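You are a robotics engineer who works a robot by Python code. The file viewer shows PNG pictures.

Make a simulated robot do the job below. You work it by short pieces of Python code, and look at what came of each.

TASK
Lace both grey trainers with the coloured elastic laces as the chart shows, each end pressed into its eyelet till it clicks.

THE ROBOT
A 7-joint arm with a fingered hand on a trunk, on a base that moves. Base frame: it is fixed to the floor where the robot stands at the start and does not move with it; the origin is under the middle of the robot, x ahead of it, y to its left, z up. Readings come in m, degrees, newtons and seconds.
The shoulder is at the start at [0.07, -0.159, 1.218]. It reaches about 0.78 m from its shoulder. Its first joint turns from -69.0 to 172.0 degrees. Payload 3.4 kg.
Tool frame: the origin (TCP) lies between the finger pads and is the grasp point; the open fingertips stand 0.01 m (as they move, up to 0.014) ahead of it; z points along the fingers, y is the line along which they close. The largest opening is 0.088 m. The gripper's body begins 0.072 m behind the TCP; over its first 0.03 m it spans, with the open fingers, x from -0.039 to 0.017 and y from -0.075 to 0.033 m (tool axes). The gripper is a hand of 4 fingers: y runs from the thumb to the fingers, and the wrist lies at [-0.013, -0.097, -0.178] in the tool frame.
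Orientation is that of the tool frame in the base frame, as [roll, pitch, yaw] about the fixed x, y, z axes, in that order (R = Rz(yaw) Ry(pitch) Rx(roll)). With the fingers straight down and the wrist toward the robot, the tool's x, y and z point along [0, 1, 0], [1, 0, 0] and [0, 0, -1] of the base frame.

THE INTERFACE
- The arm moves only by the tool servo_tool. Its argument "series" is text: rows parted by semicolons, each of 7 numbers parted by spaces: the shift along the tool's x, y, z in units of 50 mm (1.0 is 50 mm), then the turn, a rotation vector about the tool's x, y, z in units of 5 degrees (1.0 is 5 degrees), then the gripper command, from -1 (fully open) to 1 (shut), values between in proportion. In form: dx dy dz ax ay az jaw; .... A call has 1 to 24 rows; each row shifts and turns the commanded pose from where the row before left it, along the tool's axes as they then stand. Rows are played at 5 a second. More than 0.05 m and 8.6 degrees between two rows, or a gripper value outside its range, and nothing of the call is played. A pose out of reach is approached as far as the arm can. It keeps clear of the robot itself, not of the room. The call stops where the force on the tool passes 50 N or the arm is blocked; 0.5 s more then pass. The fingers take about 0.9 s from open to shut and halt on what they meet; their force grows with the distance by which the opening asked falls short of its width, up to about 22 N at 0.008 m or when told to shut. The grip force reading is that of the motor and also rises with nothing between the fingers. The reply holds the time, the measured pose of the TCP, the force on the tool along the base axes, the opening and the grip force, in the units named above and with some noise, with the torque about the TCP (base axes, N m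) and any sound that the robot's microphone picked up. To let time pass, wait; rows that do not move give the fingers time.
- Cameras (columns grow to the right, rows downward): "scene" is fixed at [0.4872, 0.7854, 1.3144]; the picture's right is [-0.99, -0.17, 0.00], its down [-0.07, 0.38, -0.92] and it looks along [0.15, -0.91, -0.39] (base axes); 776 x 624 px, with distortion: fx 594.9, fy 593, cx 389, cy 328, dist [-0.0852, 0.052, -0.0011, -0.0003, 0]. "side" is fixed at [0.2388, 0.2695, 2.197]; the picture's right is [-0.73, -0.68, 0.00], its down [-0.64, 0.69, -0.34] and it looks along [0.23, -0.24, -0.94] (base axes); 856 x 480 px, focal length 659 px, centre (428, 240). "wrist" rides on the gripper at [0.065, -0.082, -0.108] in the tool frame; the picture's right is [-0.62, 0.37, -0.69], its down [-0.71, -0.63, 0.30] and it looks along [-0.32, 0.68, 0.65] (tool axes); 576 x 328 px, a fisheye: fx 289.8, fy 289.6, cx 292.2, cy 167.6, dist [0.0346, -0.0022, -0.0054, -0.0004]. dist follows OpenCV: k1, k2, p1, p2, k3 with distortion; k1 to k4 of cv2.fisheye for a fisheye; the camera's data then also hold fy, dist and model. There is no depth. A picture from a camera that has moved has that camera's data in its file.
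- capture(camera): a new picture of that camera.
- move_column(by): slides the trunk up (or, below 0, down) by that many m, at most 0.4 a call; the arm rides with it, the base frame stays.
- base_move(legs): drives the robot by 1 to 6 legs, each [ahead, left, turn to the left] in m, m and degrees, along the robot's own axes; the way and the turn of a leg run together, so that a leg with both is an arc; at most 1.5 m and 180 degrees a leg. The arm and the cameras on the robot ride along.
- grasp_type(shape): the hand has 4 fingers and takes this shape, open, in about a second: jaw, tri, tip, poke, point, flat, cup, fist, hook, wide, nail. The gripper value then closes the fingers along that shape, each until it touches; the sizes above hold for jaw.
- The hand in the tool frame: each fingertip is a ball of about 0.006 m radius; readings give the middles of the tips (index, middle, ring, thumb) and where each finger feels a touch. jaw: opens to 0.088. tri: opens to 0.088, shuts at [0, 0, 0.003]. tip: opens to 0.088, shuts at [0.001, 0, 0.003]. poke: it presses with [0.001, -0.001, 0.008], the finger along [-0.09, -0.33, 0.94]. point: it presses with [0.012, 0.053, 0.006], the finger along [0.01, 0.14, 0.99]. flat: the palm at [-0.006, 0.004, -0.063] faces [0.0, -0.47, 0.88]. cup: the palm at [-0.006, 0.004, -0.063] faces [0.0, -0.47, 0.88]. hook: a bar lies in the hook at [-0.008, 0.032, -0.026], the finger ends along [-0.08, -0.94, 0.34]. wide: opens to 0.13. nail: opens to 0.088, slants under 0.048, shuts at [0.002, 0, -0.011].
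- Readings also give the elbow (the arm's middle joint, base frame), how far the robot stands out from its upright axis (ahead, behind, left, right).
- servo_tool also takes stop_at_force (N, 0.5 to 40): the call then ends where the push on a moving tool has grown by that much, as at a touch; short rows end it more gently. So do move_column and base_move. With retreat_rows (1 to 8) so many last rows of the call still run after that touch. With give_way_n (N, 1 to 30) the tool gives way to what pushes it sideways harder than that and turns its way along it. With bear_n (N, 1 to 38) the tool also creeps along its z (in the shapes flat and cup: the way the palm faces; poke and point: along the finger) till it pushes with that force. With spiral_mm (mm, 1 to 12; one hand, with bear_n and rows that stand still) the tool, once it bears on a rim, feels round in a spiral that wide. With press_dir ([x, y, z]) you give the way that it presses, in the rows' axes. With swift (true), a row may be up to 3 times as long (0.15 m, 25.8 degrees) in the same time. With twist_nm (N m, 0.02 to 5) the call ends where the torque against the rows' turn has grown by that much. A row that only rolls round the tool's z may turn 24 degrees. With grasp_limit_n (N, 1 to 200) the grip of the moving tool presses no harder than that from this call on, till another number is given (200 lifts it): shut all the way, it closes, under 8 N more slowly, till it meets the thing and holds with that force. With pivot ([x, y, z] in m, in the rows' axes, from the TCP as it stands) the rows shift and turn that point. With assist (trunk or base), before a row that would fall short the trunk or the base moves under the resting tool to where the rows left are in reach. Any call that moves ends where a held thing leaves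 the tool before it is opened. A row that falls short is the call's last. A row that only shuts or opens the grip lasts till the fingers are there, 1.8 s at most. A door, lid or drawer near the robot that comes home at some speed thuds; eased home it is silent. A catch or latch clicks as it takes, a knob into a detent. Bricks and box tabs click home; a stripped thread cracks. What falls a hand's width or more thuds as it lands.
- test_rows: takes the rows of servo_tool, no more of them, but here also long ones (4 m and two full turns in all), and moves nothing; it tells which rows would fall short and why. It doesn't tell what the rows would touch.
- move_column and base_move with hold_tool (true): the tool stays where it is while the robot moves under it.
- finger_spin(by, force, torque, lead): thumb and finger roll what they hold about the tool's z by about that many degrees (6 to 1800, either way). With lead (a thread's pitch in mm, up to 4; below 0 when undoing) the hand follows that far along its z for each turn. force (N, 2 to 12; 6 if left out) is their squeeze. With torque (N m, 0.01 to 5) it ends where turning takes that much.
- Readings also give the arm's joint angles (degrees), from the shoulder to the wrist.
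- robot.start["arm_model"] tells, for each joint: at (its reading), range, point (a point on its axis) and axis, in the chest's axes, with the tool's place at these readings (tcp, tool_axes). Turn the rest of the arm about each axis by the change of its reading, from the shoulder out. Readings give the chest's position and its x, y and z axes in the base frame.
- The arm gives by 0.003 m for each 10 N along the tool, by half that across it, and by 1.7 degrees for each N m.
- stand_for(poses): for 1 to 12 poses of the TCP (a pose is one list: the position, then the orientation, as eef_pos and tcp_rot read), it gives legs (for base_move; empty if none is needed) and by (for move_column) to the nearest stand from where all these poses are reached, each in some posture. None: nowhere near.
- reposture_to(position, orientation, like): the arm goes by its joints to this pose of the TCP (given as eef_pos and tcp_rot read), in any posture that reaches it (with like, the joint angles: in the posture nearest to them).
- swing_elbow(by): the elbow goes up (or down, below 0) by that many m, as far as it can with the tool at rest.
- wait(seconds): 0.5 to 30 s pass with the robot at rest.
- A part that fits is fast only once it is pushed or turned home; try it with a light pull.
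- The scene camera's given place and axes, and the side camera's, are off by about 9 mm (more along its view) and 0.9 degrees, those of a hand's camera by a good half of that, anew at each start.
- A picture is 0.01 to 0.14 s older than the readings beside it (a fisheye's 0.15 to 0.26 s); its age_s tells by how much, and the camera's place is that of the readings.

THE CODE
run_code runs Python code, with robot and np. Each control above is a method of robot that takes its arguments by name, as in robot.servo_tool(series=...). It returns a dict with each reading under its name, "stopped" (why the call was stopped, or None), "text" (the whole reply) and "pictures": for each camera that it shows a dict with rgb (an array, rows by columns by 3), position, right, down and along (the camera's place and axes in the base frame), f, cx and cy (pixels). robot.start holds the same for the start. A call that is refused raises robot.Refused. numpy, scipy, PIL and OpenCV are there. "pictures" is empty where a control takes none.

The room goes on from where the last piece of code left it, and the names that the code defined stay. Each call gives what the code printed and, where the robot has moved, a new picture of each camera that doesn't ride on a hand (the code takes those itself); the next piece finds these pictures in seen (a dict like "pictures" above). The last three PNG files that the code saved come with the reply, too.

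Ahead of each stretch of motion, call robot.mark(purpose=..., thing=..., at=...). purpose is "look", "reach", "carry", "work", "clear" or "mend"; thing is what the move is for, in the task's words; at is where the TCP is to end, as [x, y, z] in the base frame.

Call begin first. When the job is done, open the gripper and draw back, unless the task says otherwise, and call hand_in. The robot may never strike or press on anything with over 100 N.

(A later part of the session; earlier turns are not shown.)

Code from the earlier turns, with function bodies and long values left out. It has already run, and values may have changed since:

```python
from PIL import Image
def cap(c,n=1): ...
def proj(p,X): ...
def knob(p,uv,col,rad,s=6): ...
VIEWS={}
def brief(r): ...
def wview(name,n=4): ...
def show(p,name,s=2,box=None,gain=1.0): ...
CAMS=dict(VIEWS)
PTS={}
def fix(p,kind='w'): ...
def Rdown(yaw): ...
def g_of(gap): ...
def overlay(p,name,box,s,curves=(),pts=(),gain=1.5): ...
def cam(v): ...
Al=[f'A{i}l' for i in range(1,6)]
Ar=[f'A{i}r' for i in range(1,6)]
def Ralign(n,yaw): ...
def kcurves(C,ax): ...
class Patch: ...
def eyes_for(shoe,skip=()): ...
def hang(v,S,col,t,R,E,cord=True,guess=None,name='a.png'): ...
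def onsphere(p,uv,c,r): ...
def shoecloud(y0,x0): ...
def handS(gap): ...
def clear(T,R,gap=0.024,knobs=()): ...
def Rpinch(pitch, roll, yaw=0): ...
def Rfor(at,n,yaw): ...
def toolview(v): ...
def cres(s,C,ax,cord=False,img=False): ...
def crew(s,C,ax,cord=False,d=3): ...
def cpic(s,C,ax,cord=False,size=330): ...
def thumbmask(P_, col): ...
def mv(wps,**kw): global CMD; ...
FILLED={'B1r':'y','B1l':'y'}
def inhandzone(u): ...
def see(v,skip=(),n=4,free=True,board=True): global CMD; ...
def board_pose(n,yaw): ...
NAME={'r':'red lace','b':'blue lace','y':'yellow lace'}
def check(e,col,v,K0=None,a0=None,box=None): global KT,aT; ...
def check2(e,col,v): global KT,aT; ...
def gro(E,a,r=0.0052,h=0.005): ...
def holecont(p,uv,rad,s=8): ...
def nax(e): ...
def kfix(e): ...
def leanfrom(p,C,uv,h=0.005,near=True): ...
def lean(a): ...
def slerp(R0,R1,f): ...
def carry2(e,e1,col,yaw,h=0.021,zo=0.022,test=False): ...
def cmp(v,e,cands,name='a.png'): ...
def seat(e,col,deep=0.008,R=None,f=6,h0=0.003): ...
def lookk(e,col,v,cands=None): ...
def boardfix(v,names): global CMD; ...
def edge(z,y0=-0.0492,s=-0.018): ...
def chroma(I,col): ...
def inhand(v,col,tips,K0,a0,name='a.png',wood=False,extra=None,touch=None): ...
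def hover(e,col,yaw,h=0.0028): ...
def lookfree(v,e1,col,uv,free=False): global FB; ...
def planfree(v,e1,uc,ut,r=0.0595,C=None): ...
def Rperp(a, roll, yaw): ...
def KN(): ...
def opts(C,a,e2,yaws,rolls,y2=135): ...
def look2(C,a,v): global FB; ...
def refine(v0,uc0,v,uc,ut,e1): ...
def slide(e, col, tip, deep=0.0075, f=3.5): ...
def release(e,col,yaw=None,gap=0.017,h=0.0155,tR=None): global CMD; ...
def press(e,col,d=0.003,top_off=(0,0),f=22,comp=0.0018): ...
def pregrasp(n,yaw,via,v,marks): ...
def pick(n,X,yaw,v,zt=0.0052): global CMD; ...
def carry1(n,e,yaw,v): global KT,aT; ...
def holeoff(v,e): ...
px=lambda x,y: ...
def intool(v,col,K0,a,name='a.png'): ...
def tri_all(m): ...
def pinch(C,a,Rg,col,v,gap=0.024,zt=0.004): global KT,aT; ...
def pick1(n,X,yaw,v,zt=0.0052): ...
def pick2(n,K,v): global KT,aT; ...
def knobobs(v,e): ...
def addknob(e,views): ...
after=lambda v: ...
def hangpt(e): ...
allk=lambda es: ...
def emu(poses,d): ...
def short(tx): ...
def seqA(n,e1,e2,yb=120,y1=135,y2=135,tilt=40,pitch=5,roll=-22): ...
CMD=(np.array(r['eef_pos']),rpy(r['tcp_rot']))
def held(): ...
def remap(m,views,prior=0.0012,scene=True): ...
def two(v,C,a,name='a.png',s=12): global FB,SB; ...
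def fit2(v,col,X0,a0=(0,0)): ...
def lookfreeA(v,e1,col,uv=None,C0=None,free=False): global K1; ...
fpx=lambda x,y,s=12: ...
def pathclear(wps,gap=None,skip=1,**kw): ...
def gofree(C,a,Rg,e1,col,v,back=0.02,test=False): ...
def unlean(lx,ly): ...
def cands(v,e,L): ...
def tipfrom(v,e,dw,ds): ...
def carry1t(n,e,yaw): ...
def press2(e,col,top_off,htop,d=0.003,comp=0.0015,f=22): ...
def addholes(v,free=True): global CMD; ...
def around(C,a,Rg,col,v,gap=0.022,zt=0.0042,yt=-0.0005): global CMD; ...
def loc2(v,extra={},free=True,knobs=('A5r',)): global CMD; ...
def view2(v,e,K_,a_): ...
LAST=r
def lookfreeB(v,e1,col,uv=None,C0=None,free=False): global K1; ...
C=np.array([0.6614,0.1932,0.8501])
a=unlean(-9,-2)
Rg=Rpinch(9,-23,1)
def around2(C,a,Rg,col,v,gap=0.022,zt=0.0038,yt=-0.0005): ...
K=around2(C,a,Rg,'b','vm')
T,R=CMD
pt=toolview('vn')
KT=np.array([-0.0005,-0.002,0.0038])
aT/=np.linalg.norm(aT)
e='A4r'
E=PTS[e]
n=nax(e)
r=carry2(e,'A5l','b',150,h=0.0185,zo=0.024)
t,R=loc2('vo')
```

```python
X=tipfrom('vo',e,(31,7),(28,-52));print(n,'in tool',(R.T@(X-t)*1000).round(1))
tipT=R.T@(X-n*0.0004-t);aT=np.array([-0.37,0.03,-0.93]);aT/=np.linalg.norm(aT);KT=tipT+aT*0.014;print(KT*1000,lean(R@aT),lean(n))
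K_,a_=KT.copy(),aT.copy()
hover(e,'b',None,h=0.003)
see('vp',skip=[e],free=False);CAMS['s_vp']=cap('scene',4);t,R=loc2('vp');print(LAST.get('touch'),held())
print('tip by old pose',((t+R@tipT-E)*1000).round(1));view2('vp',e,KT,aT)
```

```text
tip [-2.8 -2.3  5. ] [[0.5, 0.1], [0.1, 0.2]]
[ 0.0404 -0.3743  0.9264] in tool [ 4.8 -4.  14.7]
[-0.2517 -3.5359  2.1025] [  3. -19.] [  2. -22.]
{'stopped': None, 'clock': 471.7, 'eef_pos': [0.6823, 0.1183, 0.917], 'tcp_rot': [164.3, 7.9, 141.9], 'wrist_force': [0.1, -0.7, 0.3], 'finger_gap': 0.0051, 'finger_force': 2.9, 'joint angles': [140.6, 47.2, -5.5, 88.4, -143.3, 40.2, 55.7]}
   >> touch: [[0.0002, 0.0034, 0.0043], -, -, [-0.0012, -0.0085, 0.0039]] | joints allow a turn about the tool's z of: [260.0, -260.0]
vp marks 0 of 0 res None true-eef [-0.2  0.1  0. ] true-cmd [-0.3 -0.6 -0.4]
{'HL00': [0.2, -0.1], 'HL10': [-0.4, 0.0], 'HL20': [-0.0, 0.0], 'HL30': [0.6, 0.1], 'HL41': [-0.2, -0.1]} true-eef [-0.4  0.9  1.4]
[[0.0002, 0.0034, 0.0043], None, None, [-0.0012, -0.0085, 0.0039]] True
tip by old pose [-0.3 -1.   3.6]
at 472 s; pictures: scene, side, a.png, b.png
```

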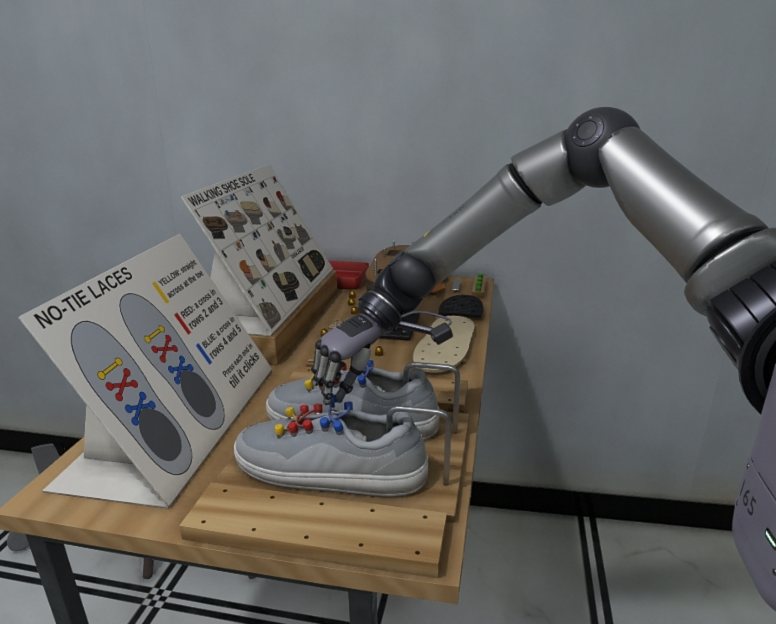

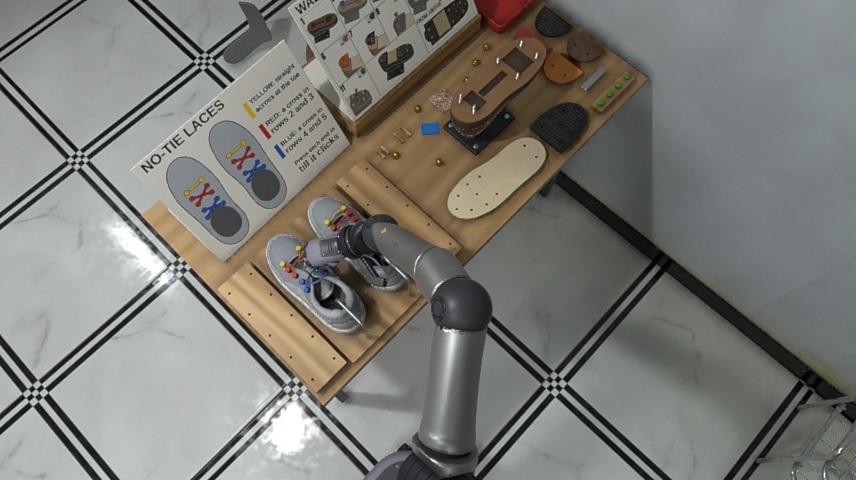

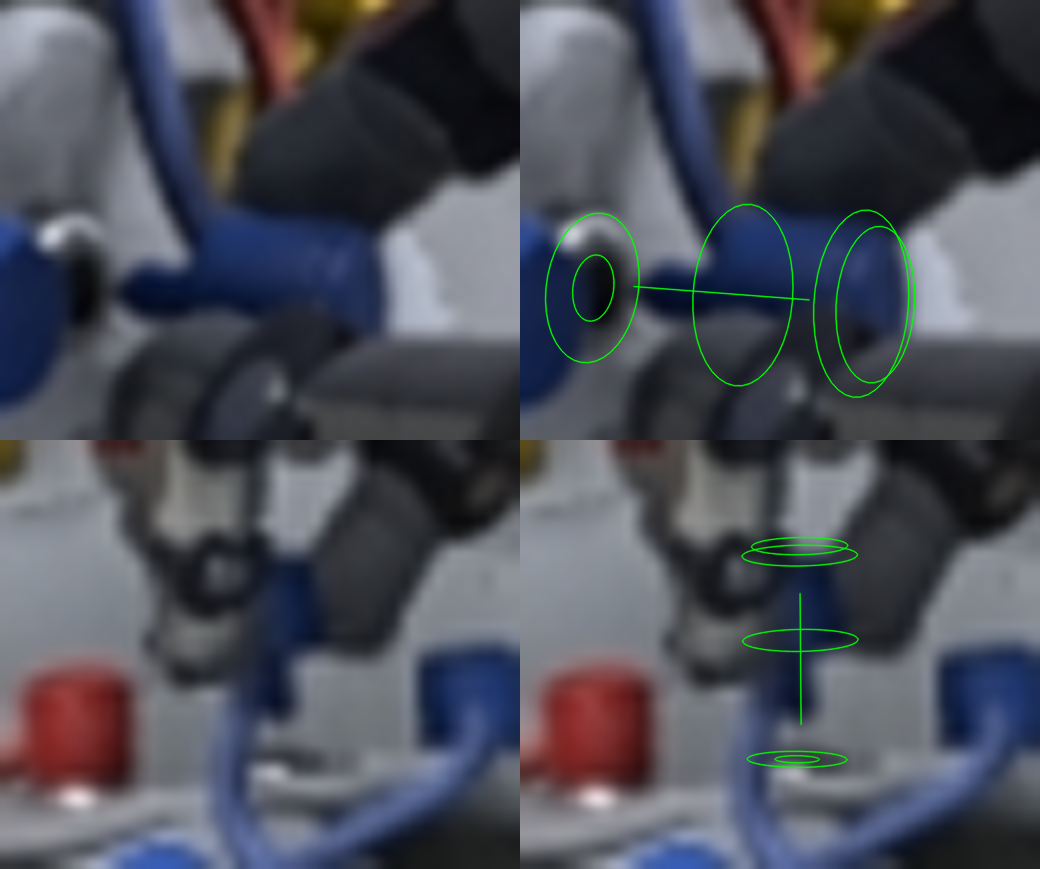

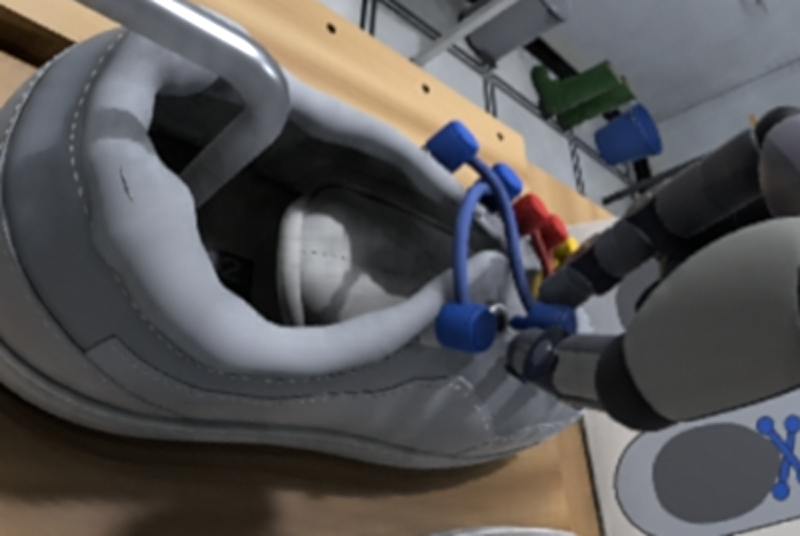

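```python
X=tipfrom('vp',e,(40,-1),(1,-37));tip=(X-E)*1000-n*0.4
t,R=loc2('vp',extra={e:np.array([240,185])-0.5+np.array([80,289])/8})
r=slide(e,'b',tip,deep=0.0068,f=3)
see('vq',skip=[e],free=False);CAMS['s_vq']=cap('scene',4);t,R=loc2('vq',free=False);print(LAST.get('touch'),held())
print('tip by old pose',((t+R@tipT-E)*1000).round(1));view2('vq',e,KT,aT)
```

```text
tip [-0.1 -1.   3.7] [[0.4, 0.1], [0.1, 0.1]]
{'A4r': [-0.1, -0.0], 'HL00': [0.3, -0.1], 'HL10': [-0.3, 0.0], 'HL20': [0.1, 0.0], 'HL30': [0.6, 0.1], 'HL41': [-0.2, -0.1]} true-eef [-0.6  1.   1. ]
{'stopped': "stopped in row 5: the force on the tool changed by as much as was asked; the commanded pose now lies on the row's line, as far along as the tool got", 'clock': 473.3, 'eef_pos': [0.6825, 0.1204, 0.9122], 'tcp_rot': [164.3, 7.9, 141.9], 'wrist_force': [-0.4, 0.6, -0.2], 'finger_gap': 0.0048, 'finger_force': 4.6, 'joint angles': [139.2, 45.2, -6.8, 88.2, -138.7, 41.1, 52.5]}
   >> touch: [[0.0, 0.0034, 0.0039], -, -, [-0.0005, -0.0079, 0.0045]] | joints allow a turn about the tool's z of: [260.0, -260.0] | stopped in row 5: the force on the tool changed by as much as was asked; the commanded pose now lies on the row's line, as far along as the tool got
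tip by reading [ 0.1  1.2 -1.4] [[0.0008, 0.0071, 0.0034], [-0.0065, -0.003, -0.0462], [-0.0215, -0.0044, -0.0519], [-0.0007, -0.0121, 0.0024]]
vq marks 0 of 0 res None true-eef [-0.4 -0.  -0.4] true-cmd [-0.4 -0.  -0.4]
{'HL00': [0.2, -0.2], 'HL10': [-0.4, 0.0], 'HL20': [0.0, 0.0], 'HL30': [0.5, 0.3], 'HL41': [-0.2, -0.1]} true-eef [0.  0.2 0.4]
[[0.0, 0.0034, 0.0039], None, None, [-0.0005, -0.0079, 0.0045]] True
tip by old pose [ 0.2  0.5 -2.1]
at 473 s; pictures: scene, side, a.png, b.png
```

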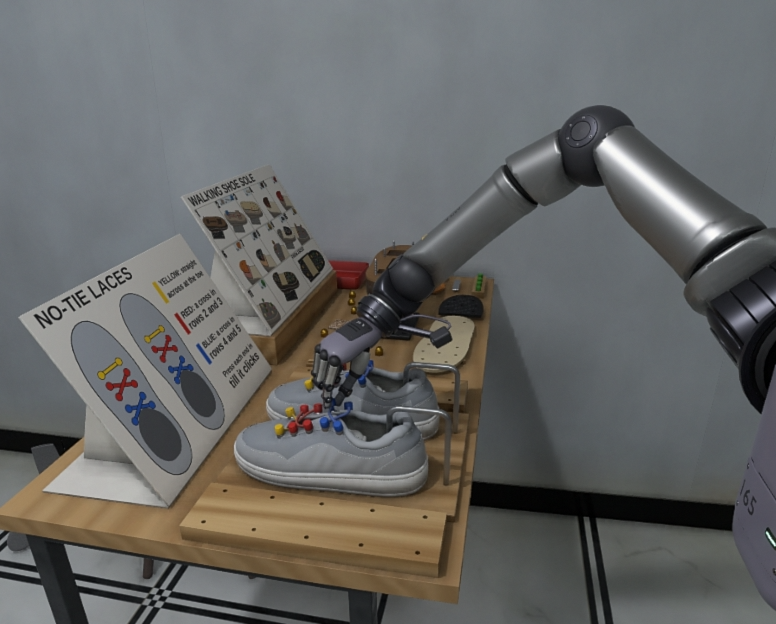

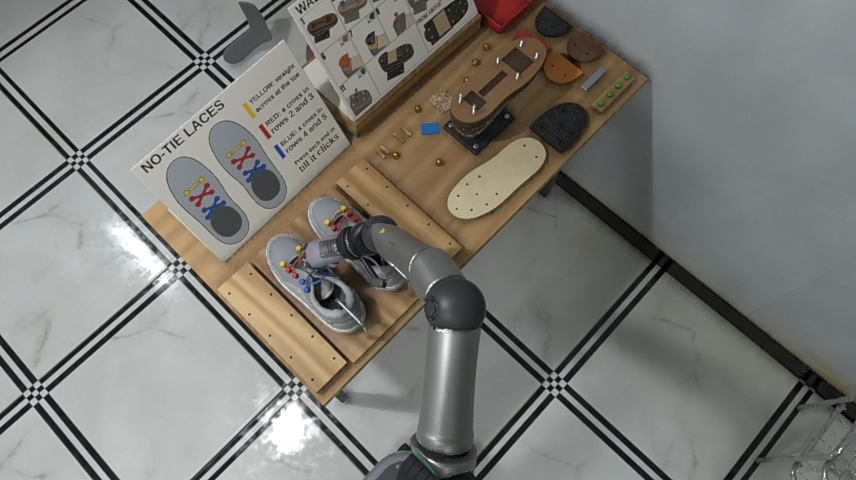

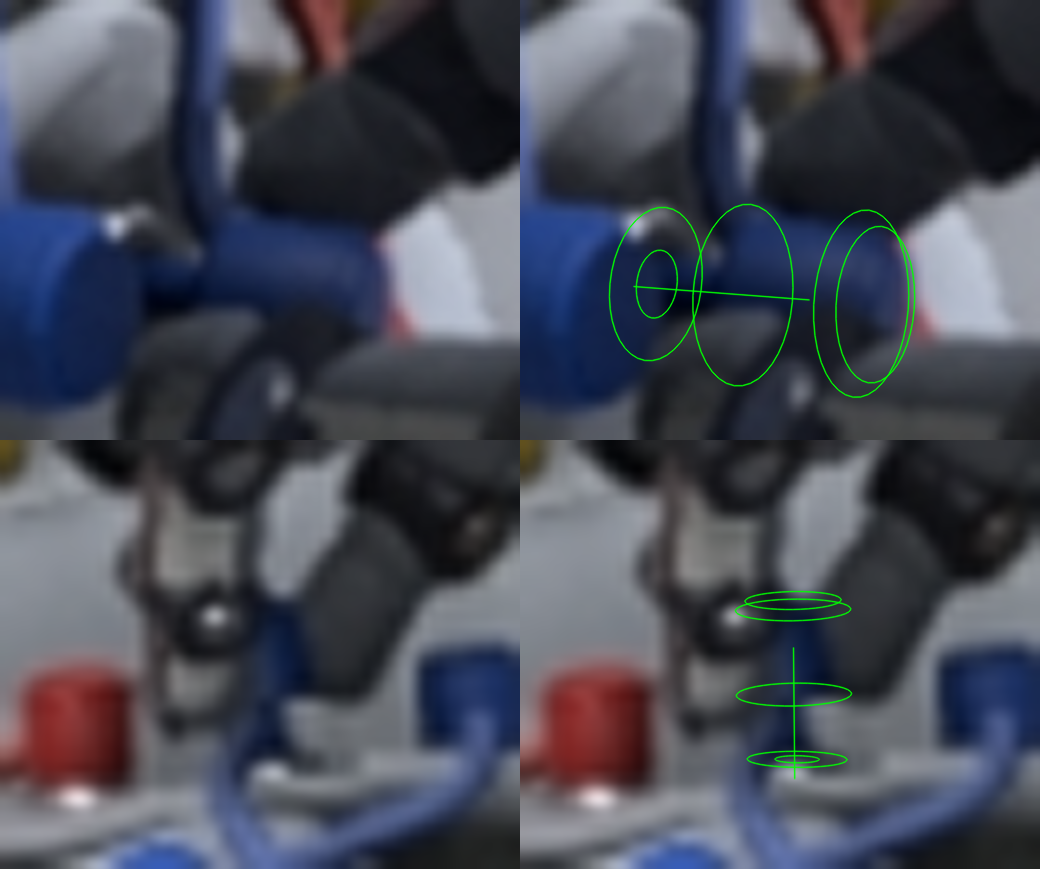

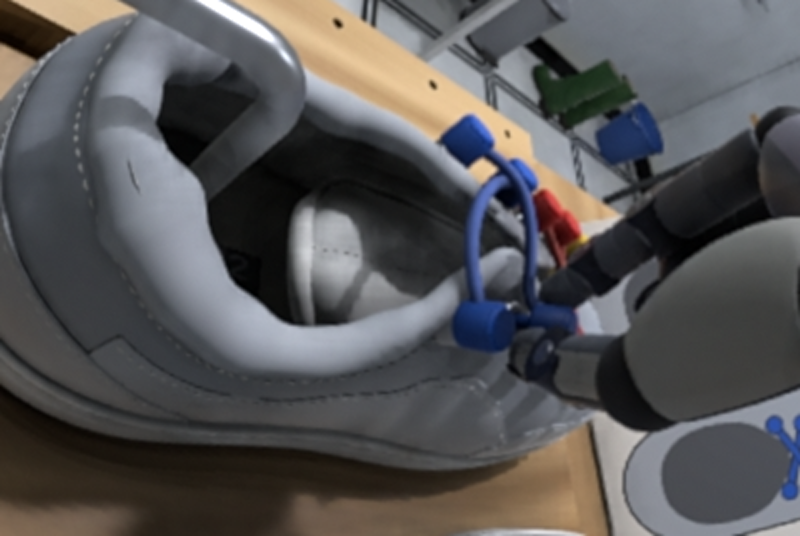

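```python
release(e,'b',135,tR=(t,R),h=0.017)
see('vr',skip=[e],free=False);CAMS['s_vr']=cap('scene',4)
ex={};c=cam('vr')
t,R=loc2('vr');c=cam('vr')
for m in ('A5r','A5l'):
    u=proj(c,kfix(m)+nax(m)*0.0005)[0];rad=0.0068*290/np.linalg.norm(c['position']-kfix(m));k=knob(c,u,'b',rad);print(m,(k[0]-u).round(1),round(k[1]/rad,2))
show(VIEWS['vr'],'b.png',2,(0,60,400,328),gain=1.3)
lookk(e,'b','vr',cands=[(0,0,11.2),(1.5,-1,11.3),(3,-1,11.3)])
```

```text
{'stopped': None, 'clock': 474.5, 'eef_pos': [0.682, 0.1202, 0.9124], 'tcp_rot': [164.3, 7.9, 141.9], 'wrist_force': [0.1, -0.8, 0.1], 'finger_gap': 0.0177, 'finger_force': 0.2, 'joint angles': [139.4, 45.2, -6.9, 88.4, -138.7, 41.1, 52.4]}
   >> joints allow a turn about the tool's z of: [210.0, -260.0]
{'stopped': None, 'clock': 476.5, 'eef_pos': [0.6825, 0.1105, 0.9271], 'tcp_rot': [165.8, -17.0, 137.5], 'wrist_force': [0.3, -0.9, 0.4], 'finger_gap': 0.0133, 'finger_force': 0.1, 'joint angles': [126.7, 38.2, -9.2, 68.0, -136.7, 66.2, 80.9]}
   >> joints allow a turn about the tool's z of: [100.0, -40.0]
{'stopped': None, 'clock': 477.7, 'eef_pos': [0.6825, 0.1105, 0.9269], 'tcp_rot': [165.8, -16.9, 137.5], 'wrist_force': [-0.2, 0.5, -0.2], 'finger_gap': 0.0002, 'finger_force': 5.9, 'joint angles': [126.6, 38.2, -9.1, 68.0, -136.6, 66.1, 80.8]}
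   >> mean force: [0.06, 0.11, -0.2] | joints allow a turn about the tool's z of: [100.0, -40.0]
[[0.0021, 0.002, 0.0031], [-0.0087, -0.0026, -0.0406], [-0.0207, -0.0067, -0.0481], [-0.0002, -0.0051, 0.0025]]
vr marks 0 of 0 res None true-eef [ 0.  -0.3  0. ] true-cmd [ 0.1 -0.4 -0.4]
{'HL00': [0.0, -0.2], 'HL10': [-0.2, 0.2], 'HL20': [-0.0, 0.0], 'HL30': [0.5, 0.0], 'HL40': [-0.1, -0.1]} true-eef [ 0.6  0.3 -0. ]
A5r [ 0.6 -0.7] 1.03
A5l [5.5 3. ] 1.01
at 478 s; pictures: scene, side, b.png, a.png
```

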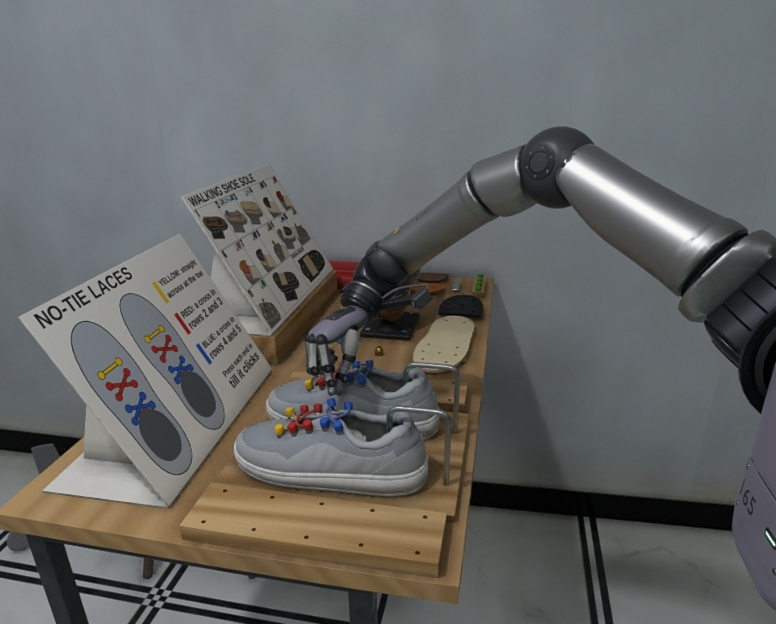

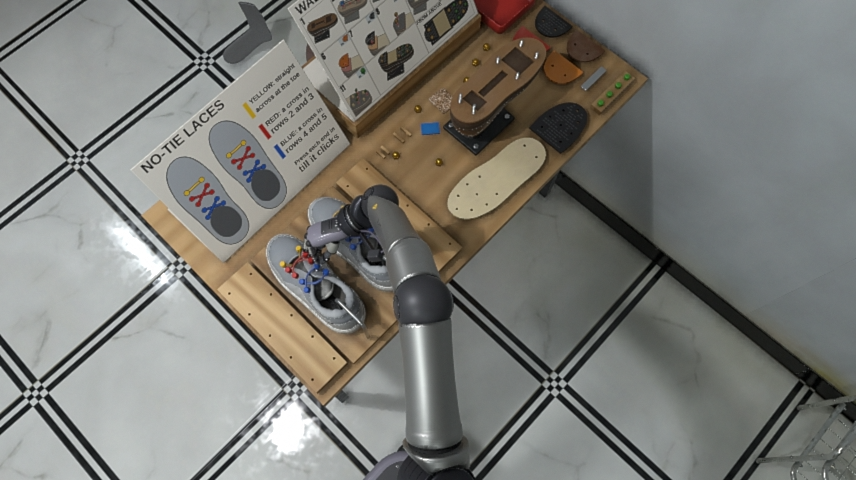

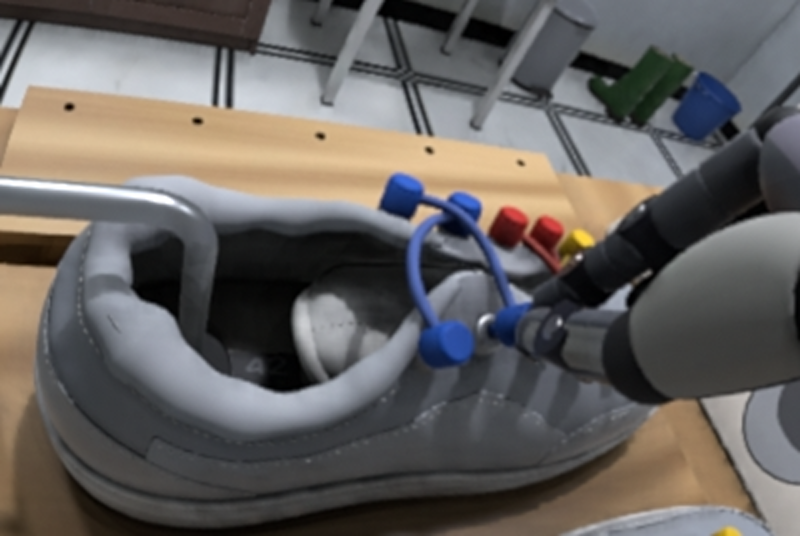

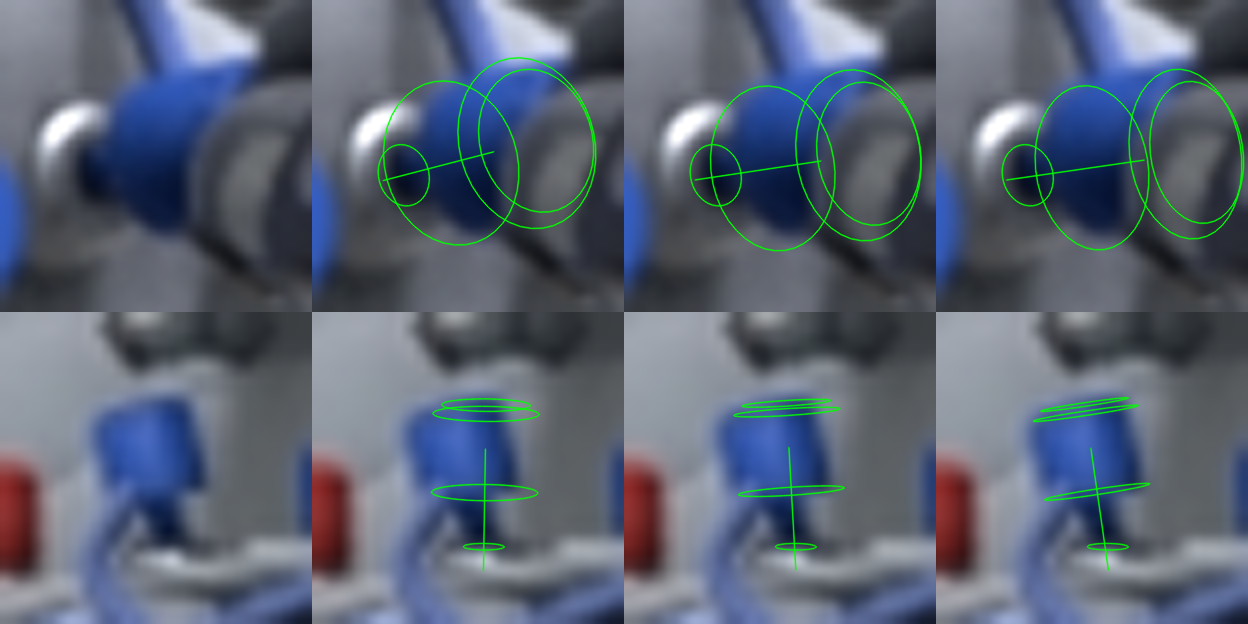

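```python
r=press2(e,'b',(4.0,-0.3),16.4);print('snap' in r['text'])
if 'snap' not in r['text']:
    r=robot.wait(seconds=0.7);brief(r);LAST=r;print('snap' in r['text'],round((np.array(r['eef_pos'])-E)@n*1000,1))
    if 'snap' in r['text']: FILLED[e]='b'
```

```text
{'stopped': None, 'clock': 480.0, 'eef_pos': [0.6812, 0.1162, 0.9173], 'tcp_rot': [165.2, -16.8, 137.5], 'wrist_force': [1.3, -3.5, 15.6], 'finger_gap': 0.0002, 'finger_force': 6.7, 'joint angles': [125.5, 39.5, -6.9, 68.7, -137.4, 64.2, 79.9]}
   >> touch: [[0.0017, 0.0025, 0.0073], -, -, -] | joints allow a turn about the tool's z of: [100.0, -40.0] | heard: snap
TCP above eyelet 19.6 [[0.003, 0.0026, 0.0028], [-0.0072, -0.0017, -0.0489], [-0.0206, -0.004, -0.0552], [0.0003, -0.0059, 0.0023]]
True
at 480 s; pictures: scene, side
```

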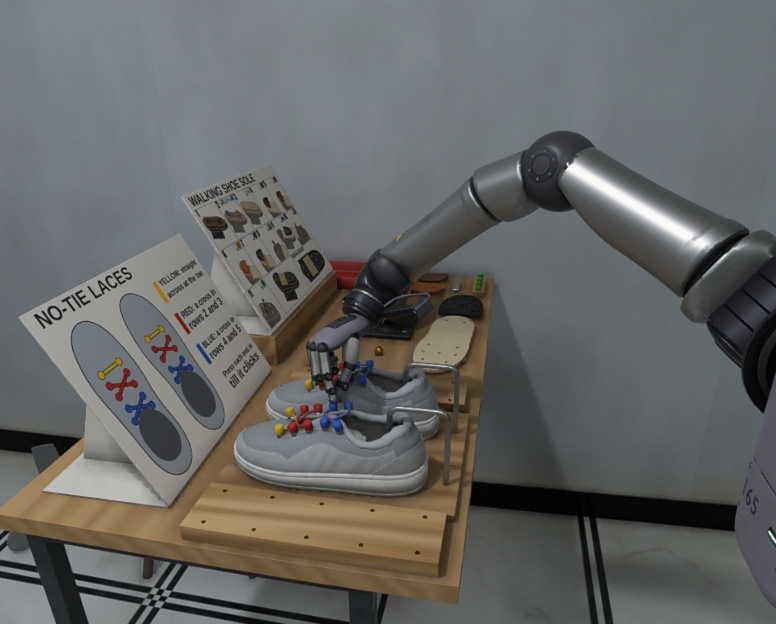

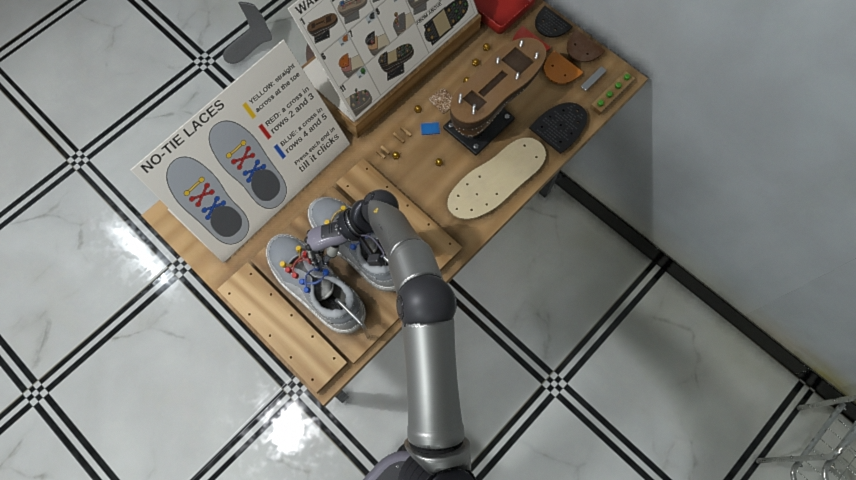

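```python
ims=[]
for v_ in ('vr','vq'):
    p=cam(v_);u=proj(p,kfix('A4l'))[0];b=(int(u[0])-50,int(u[1])-34,int(u[0])+72,int(u[1])+30)
    cs=sum([kcurves(PTS[m]+nax(m)*0.0055,nax(m)) for m in Al],[])
    ims.append(np.hstack([overlay(p,None,b,6,gain=1.4),overlay(p,None,b,6,cs,gain=1.4)]))
Image.fromarray(np.vstack(ims)).save('a.png')
q=fix(cap('scene',8),'sc');u=proj(q,kfix('A3l'))[0];b=(int(u[0])-40,int(u[1])-30,int(u[0])+55,int(u[1])+16)
Image.fromarray(np.vstack([overlay(q,None,b,10,gain=1.2),overlay(q,None,b,10,sum([kcurves(PTS[m]+nax(m)*0.0055,nax(m)) for m in Al+Ar],[]),gain=1.2)])).save('b.png')
```

```text
at 480 s; pictures: a.png, b.png
```

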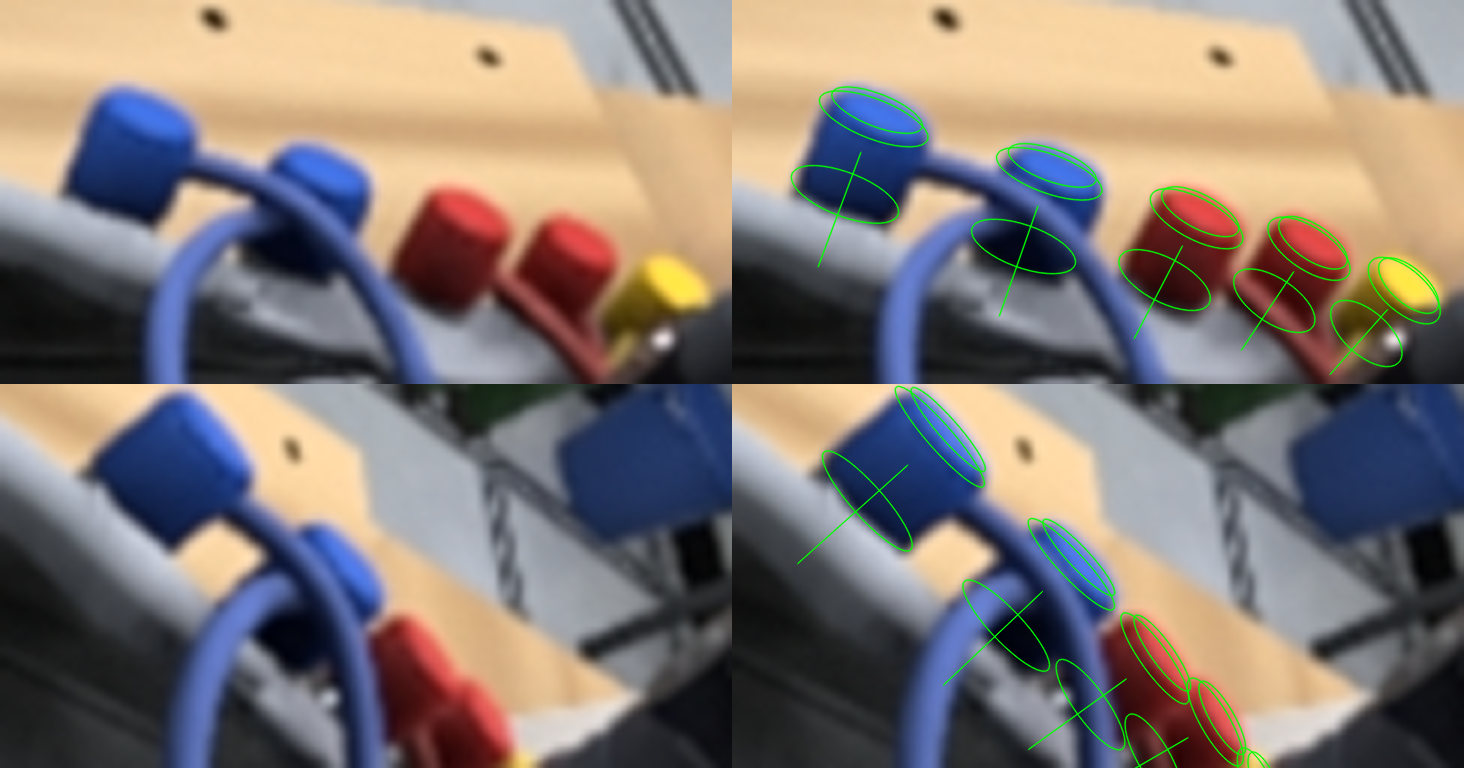

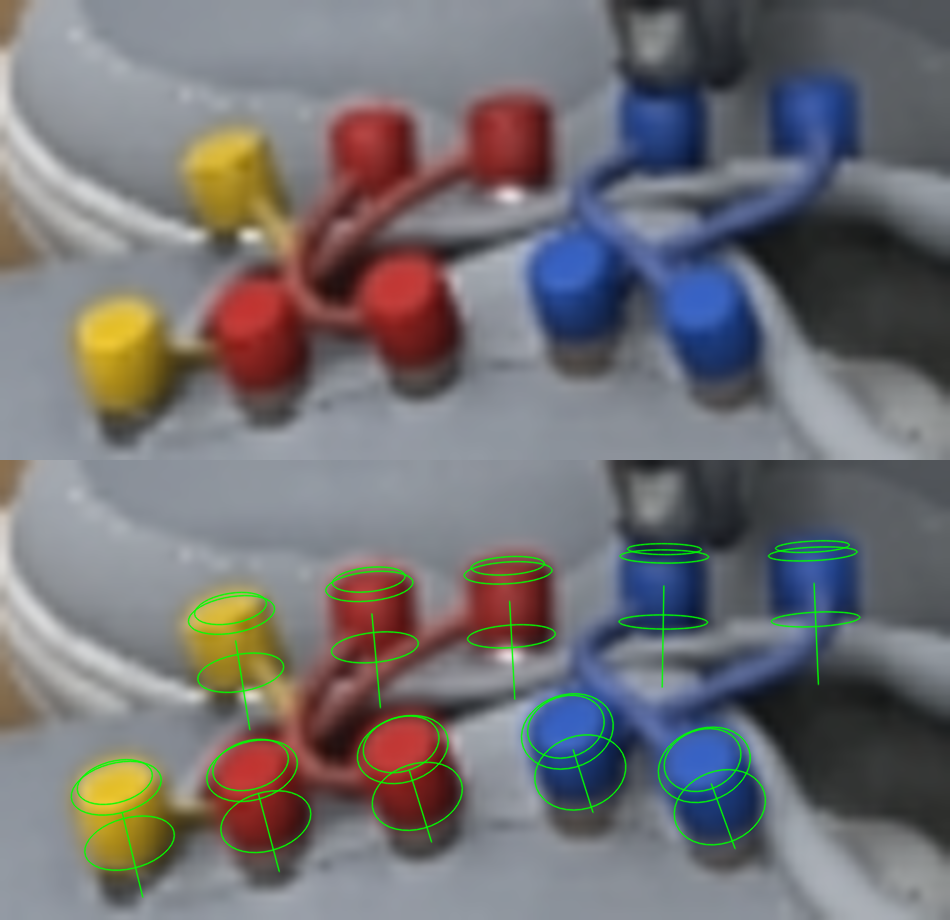

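```python
e='A5l';E=PTS[e];n=nax(e);Kc=E+n*0.0055;oth=[kfix(m) for m in FILLED if m!=e]
for yw in (122,130,138,146):
    Ri=Ralign(n,yw);Tg=Kc-Ri@[0.0004,-0.001,0.0056];print(yw,[{k:x for k,x in clear(Tg,Ri,g,oth).items() if x<9 or (k=='cam' and x<40)} for g in (0.009,0.019)])
Ri=Ralign(n,134);Tg=Kc-Ri@[0.0004,-0.001,0.0056];T,R=CMD;n0=nax('A4r');Tm=np.array(LAST['eef_pos'])
T1=T+n0*((Tm-T)@n0+0.010)
wps=[(T1,R,1.0),(np.r_[0.5*(T1[:2]+(Tg+n*0.016)[:2]),0.936],slerp(R,Ri,0.6),g_of(0.014)),(Tg+n*0.016,Ri,g_of(0.02))]
print(pathclear(wps,skip=5),short(mv(wps+[(Tg,Ri,0.5),(Tg+n*0.05,Ri,0.5)],v=0.014,w=6.5,blend=0.01,test=True)['text']))
```

```text
122 [{'itip': 2, 'ttip': 3}, {'itip': 2, 'ttip': 4}]
130 [{'itip': 3, 'ttip': 2}, {'itip': 5, 'ttip': 3}]
138 [{'itip': 4, 'ttip': 2}, {'itip': 6, 'ttip': 3}]
146 [{'itip': 4, 'ttip': 1}, {'itip': 7, 'ttip': 2}]
{} ok
at 480 s; pictures: scene, side
```

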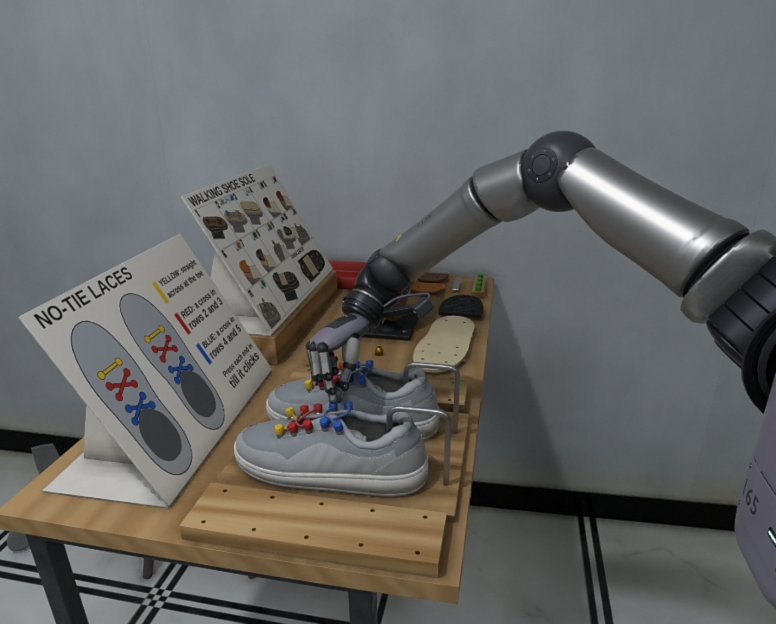

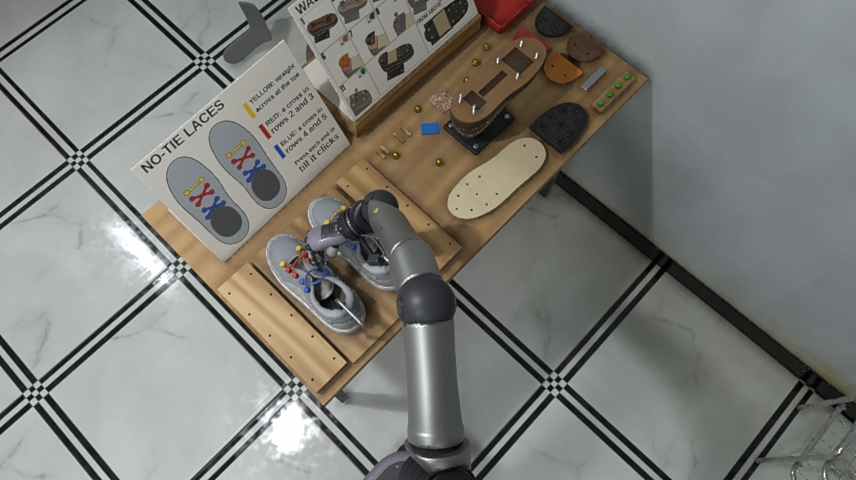

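```python
Ri=Ralign(n,130);Tg=Kc-Ri@[0.0004,-0.001,0.0056]
wps=[(T1,R,1.0),(np.r_[0.5*(T1[:2]+(Tg+n*0.016)[:2]),0.936],slerp(R,Ri,0.6),g_of(0.014)),(Tg+n*0.016,Ri,g_of(0.02))]
rt=mv(wps+[(Tg,Ri,0.5)],v=0.014,w=6.5,blend=0.01,test=True)['text'];print(short(rt))
if rt.startswith('every'):
    robot.mark(purpose='reach',thing=NAME['b'],at=Tg.tolist())
    mv(wps,v=0.014,w=6.5,blend=0.01)
    see('vs',free=False);CAMS['s_vs']=cap('scene',4);t,R=loc2('vs');show(VIEWS['vs'],'b.png',2,(0,60,400,328),gain=1.3)
    lookk(e,'b','vs',cands=[(0,0,5.5)])
```

```text
ok
{'stopped': None, 'clock': 482.3, 'eef_pos': [0.6639, 0.177, 0.925], 'tcp_rot': [-162.3, 12.3, 131.3], 'wrist_force': [-0.4, 0.8, 0.1], 'finger_gap': 0.0215, 'finger_force': 0.0, 'joint angles': [142.4, 2.1, -15.1, 101.7, -140.0, 25.1, 90.6]}
   >> joints allow a turn about the tool's z of: [40.0, -160.0]
vs marks 0 of 0 res None true-eef [-0.4 -0.6 -0.1] true-cmd [-0.9 -0.4  0.2]
{'HL00': [0.3, -0.1], 'HL10': [-0.2, 0.0], 'HL11': [-0.5, -0.1], 'HL20': [0.2, 0.1], 'HL21': [-0.2, -0.1], 'HL30': [0.8, 0.1], 'HL31': [0.6, -0.3], 'HL40': [-0.4, -0.2], 'HL41': [-0.2, 0.8]} true-eef [ 0.1 -0.5  1.5]
at 482 s; pictures: scene, side, b.png, a.png
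```

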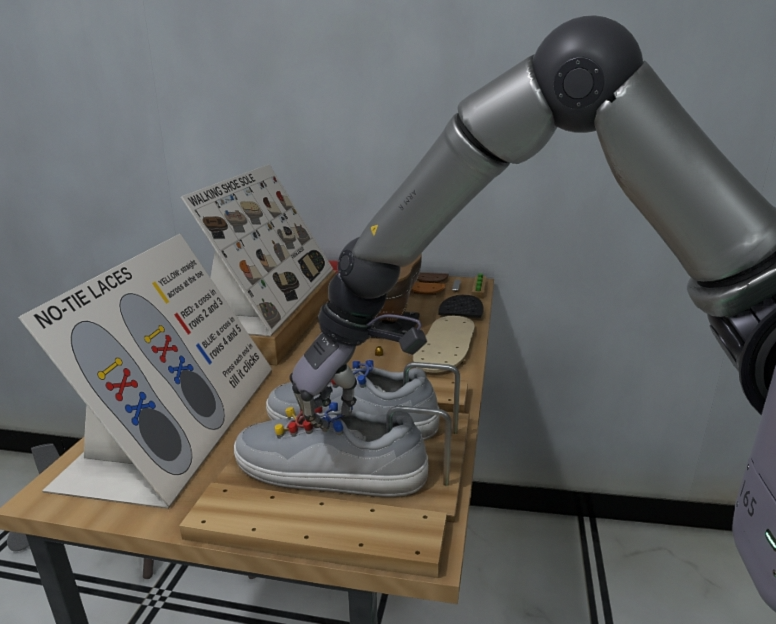

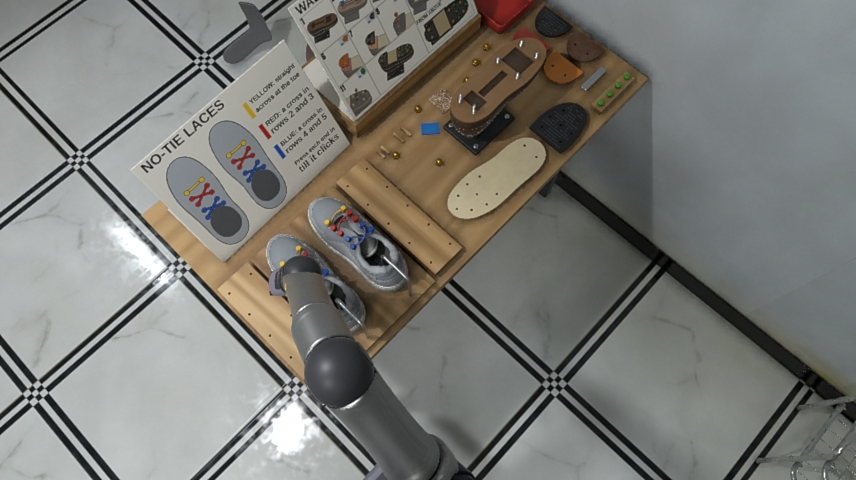

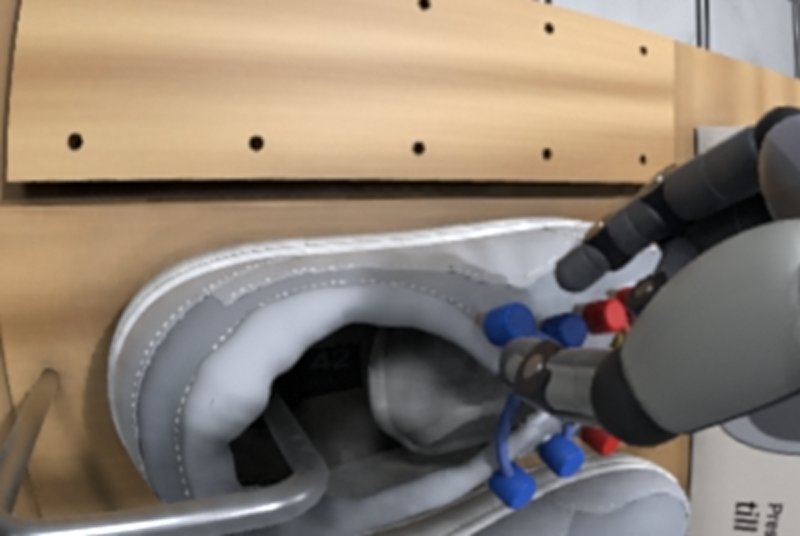

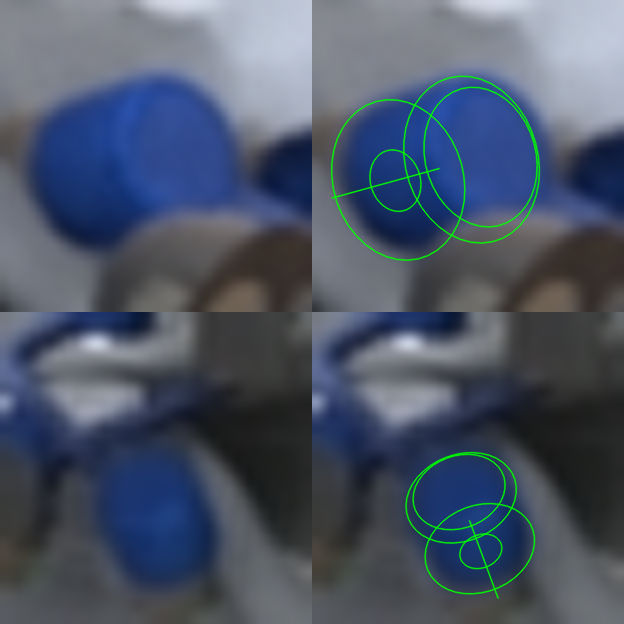

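```python
Tg2=Tg+n*0.0008
mv([(Tg2,Ri,g_of(0.02))],v=0.005,stop_at_force=3)
T,R=CMD
robot.mark(purpose='work',thing=NAME['b'],at=(T+n*0.002).tolist())
r0=mv([(T,R,1.0)],nmin=1,grasp_limit_n=6,hold=2);print(r0['fingertips'],held())
wview('vt',4)
if held():
    r=mv([(T+n*0.0028,R,None)],v=0.001,ease=False,hold=2)
    print('pull along axis',round(float((np.array(r['mean force'])-np.array(r0.get('mean force') or r0['wrist_force']))@n),1),'N; tool rose',round((np.array(r['eef_pos'])-r0['eef_pos'])@n*1000,1),'mm',held(),'heard' in r['text'])
    wview('vu',4)
    Image.fromarray(np.hstack([overlay(toolview(v_),None,(235,180,310,245),7,gain=1.6) for v_ in ('vt','vu')])).save('a.png')
```

```text
{'stopped': None, 'clock': 483.7, 'eef_pos': [0.6634, 0.1723, 0.9084], 'tcp_rot': [-161.6, 12.0, 131.9], 'wrist_force': [0.2, -0.6, 0.3], 'finger_gap': 0.0215, 'finger_force': 0.1, 'joint angles': [140.0, 3.3, -14.7, 101.1, -139.6, 23.6, 88.8]}
   >> joints allow a turn about the tool's z of: [50.0, -160.0]
{'stopped': None, 'clock': 485.7, 'eef_pos': [0.6626, 0.1718, 0.9095], 'tcp_rot': [-161.6, 12.0, 131.9], 'wrist_force': [-0.9, -0.1, 0.7], 'finger_gap': 0.007, 'finger_force': 4.0, 'joint angles': [140.1, 3.4, -14.8, 101.2, -139.6, 23.5, 88.7]}
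   >> mean force: [0.03, -0.04, 0.38] | touch: [[0.0007, 0.0052, 0.0034], -, -, [-0.0003, -0.0069, 0.0025]] | joints allow a turn about the tool's z of: [50.0, -160.0]
[[0.0013, 0.0078, 0.0026], [-0.0071, -0.0035, -0.0462], [-0.0211, -0.005, -0.0523], [0.0008, -0.012, 0.003]] True
{'stopped': None, 'clock': 487.3, 'eef_pos': [0.6612, 0.1727, 0.9096], 'tcp_rot': [-161.6, 12.0, 131.9], 'wrist_force': [-0.4, -2.2, -3.4], 'finger_gap': 0.0075, 'finger_force': 6.7, 'joint angles': [140.3, 3.0, -14.8, 101.2, -139.5, 23.8, 88.8]}
   >> mean force: [-0.81, -0.94, -3.44] | touch: [[-0.0002, 0.005, 0.0035], -, -, [0.0, -0.0072, 0.003]] | joints allow a turn about the tool's z of: [50.0, -160.0]
pull along axis -4.0 N; tool rose 0.3 mm True False
at 487 s; pictures: scene, side, a.png
```

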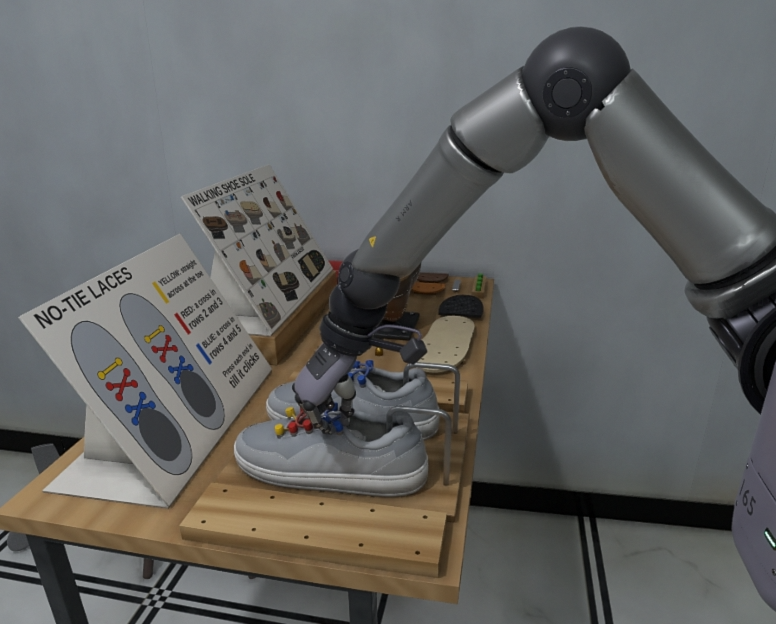

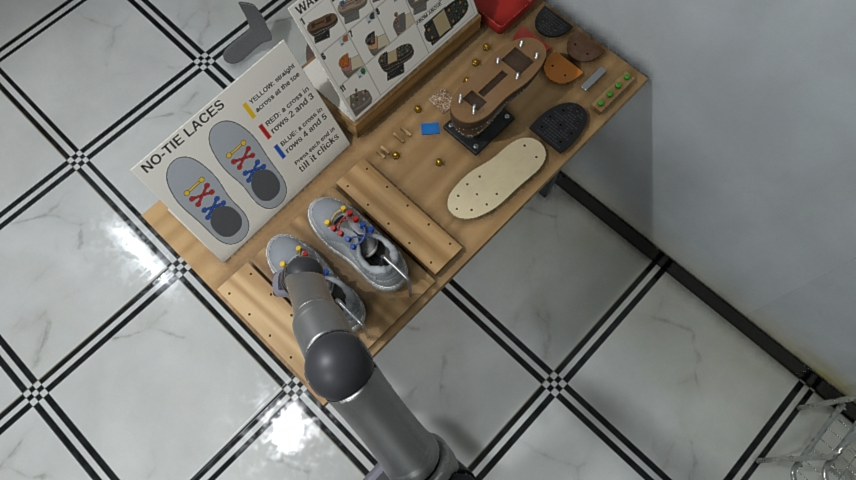

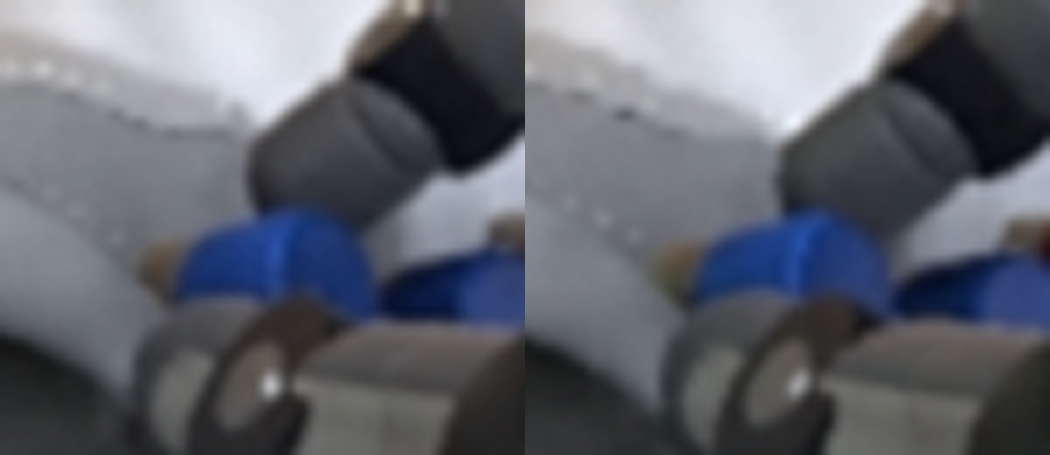

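```python
T,R=CMD;T0=T-n*0.0022;Tf=np.array([0.585,0.31,1.03]);Rf=Rdown(122)
wps=[(T+n*0.022,R,g_of(0.02)),(T+n*0.06,slerp(R,Rf,0.3),g_of(0.04)),(Tf,Rf,-1.0)]
rt=mv([(T0,R,g_of(0.02))]+wps,v=0.028,w=5,blend=0.02,test=True)['text'];print(short(rt),clear(Tf,Rf,0.088))
if rt.startswith('every'):
    robot.mark(purpose='clear',thing=NAME['b'],at=Tf.tolist())
    mv([(T0,R,g_of(0.02))],nmin=1)
    r=mv(wps,v=0.028,w=5,blend=0.02,hold=2)
    q=cap('scene',8);s_=cap('side',8)
    show(q,'a.png',5,(225,350,455,500),gain=1.15);show(s_,'b.png',4,(150,130,430,345),gain=1.1)
```

```text
9,10:body {'itip': 203, 'idip': 216, 'ipip': 232, 'imcp': 243, 'ttip': 163, 'tip': 169, 'tmcp': 190, 'tbase': 212, 'mid': 205, 'ring': 201, 'midk': 207, 'ringk': 200, 'palm': 216, 'palm2': 227, 'cuff': 231, 'wrist': 253, 'cam': 261}
at 487 s; pictures: scene, side
```

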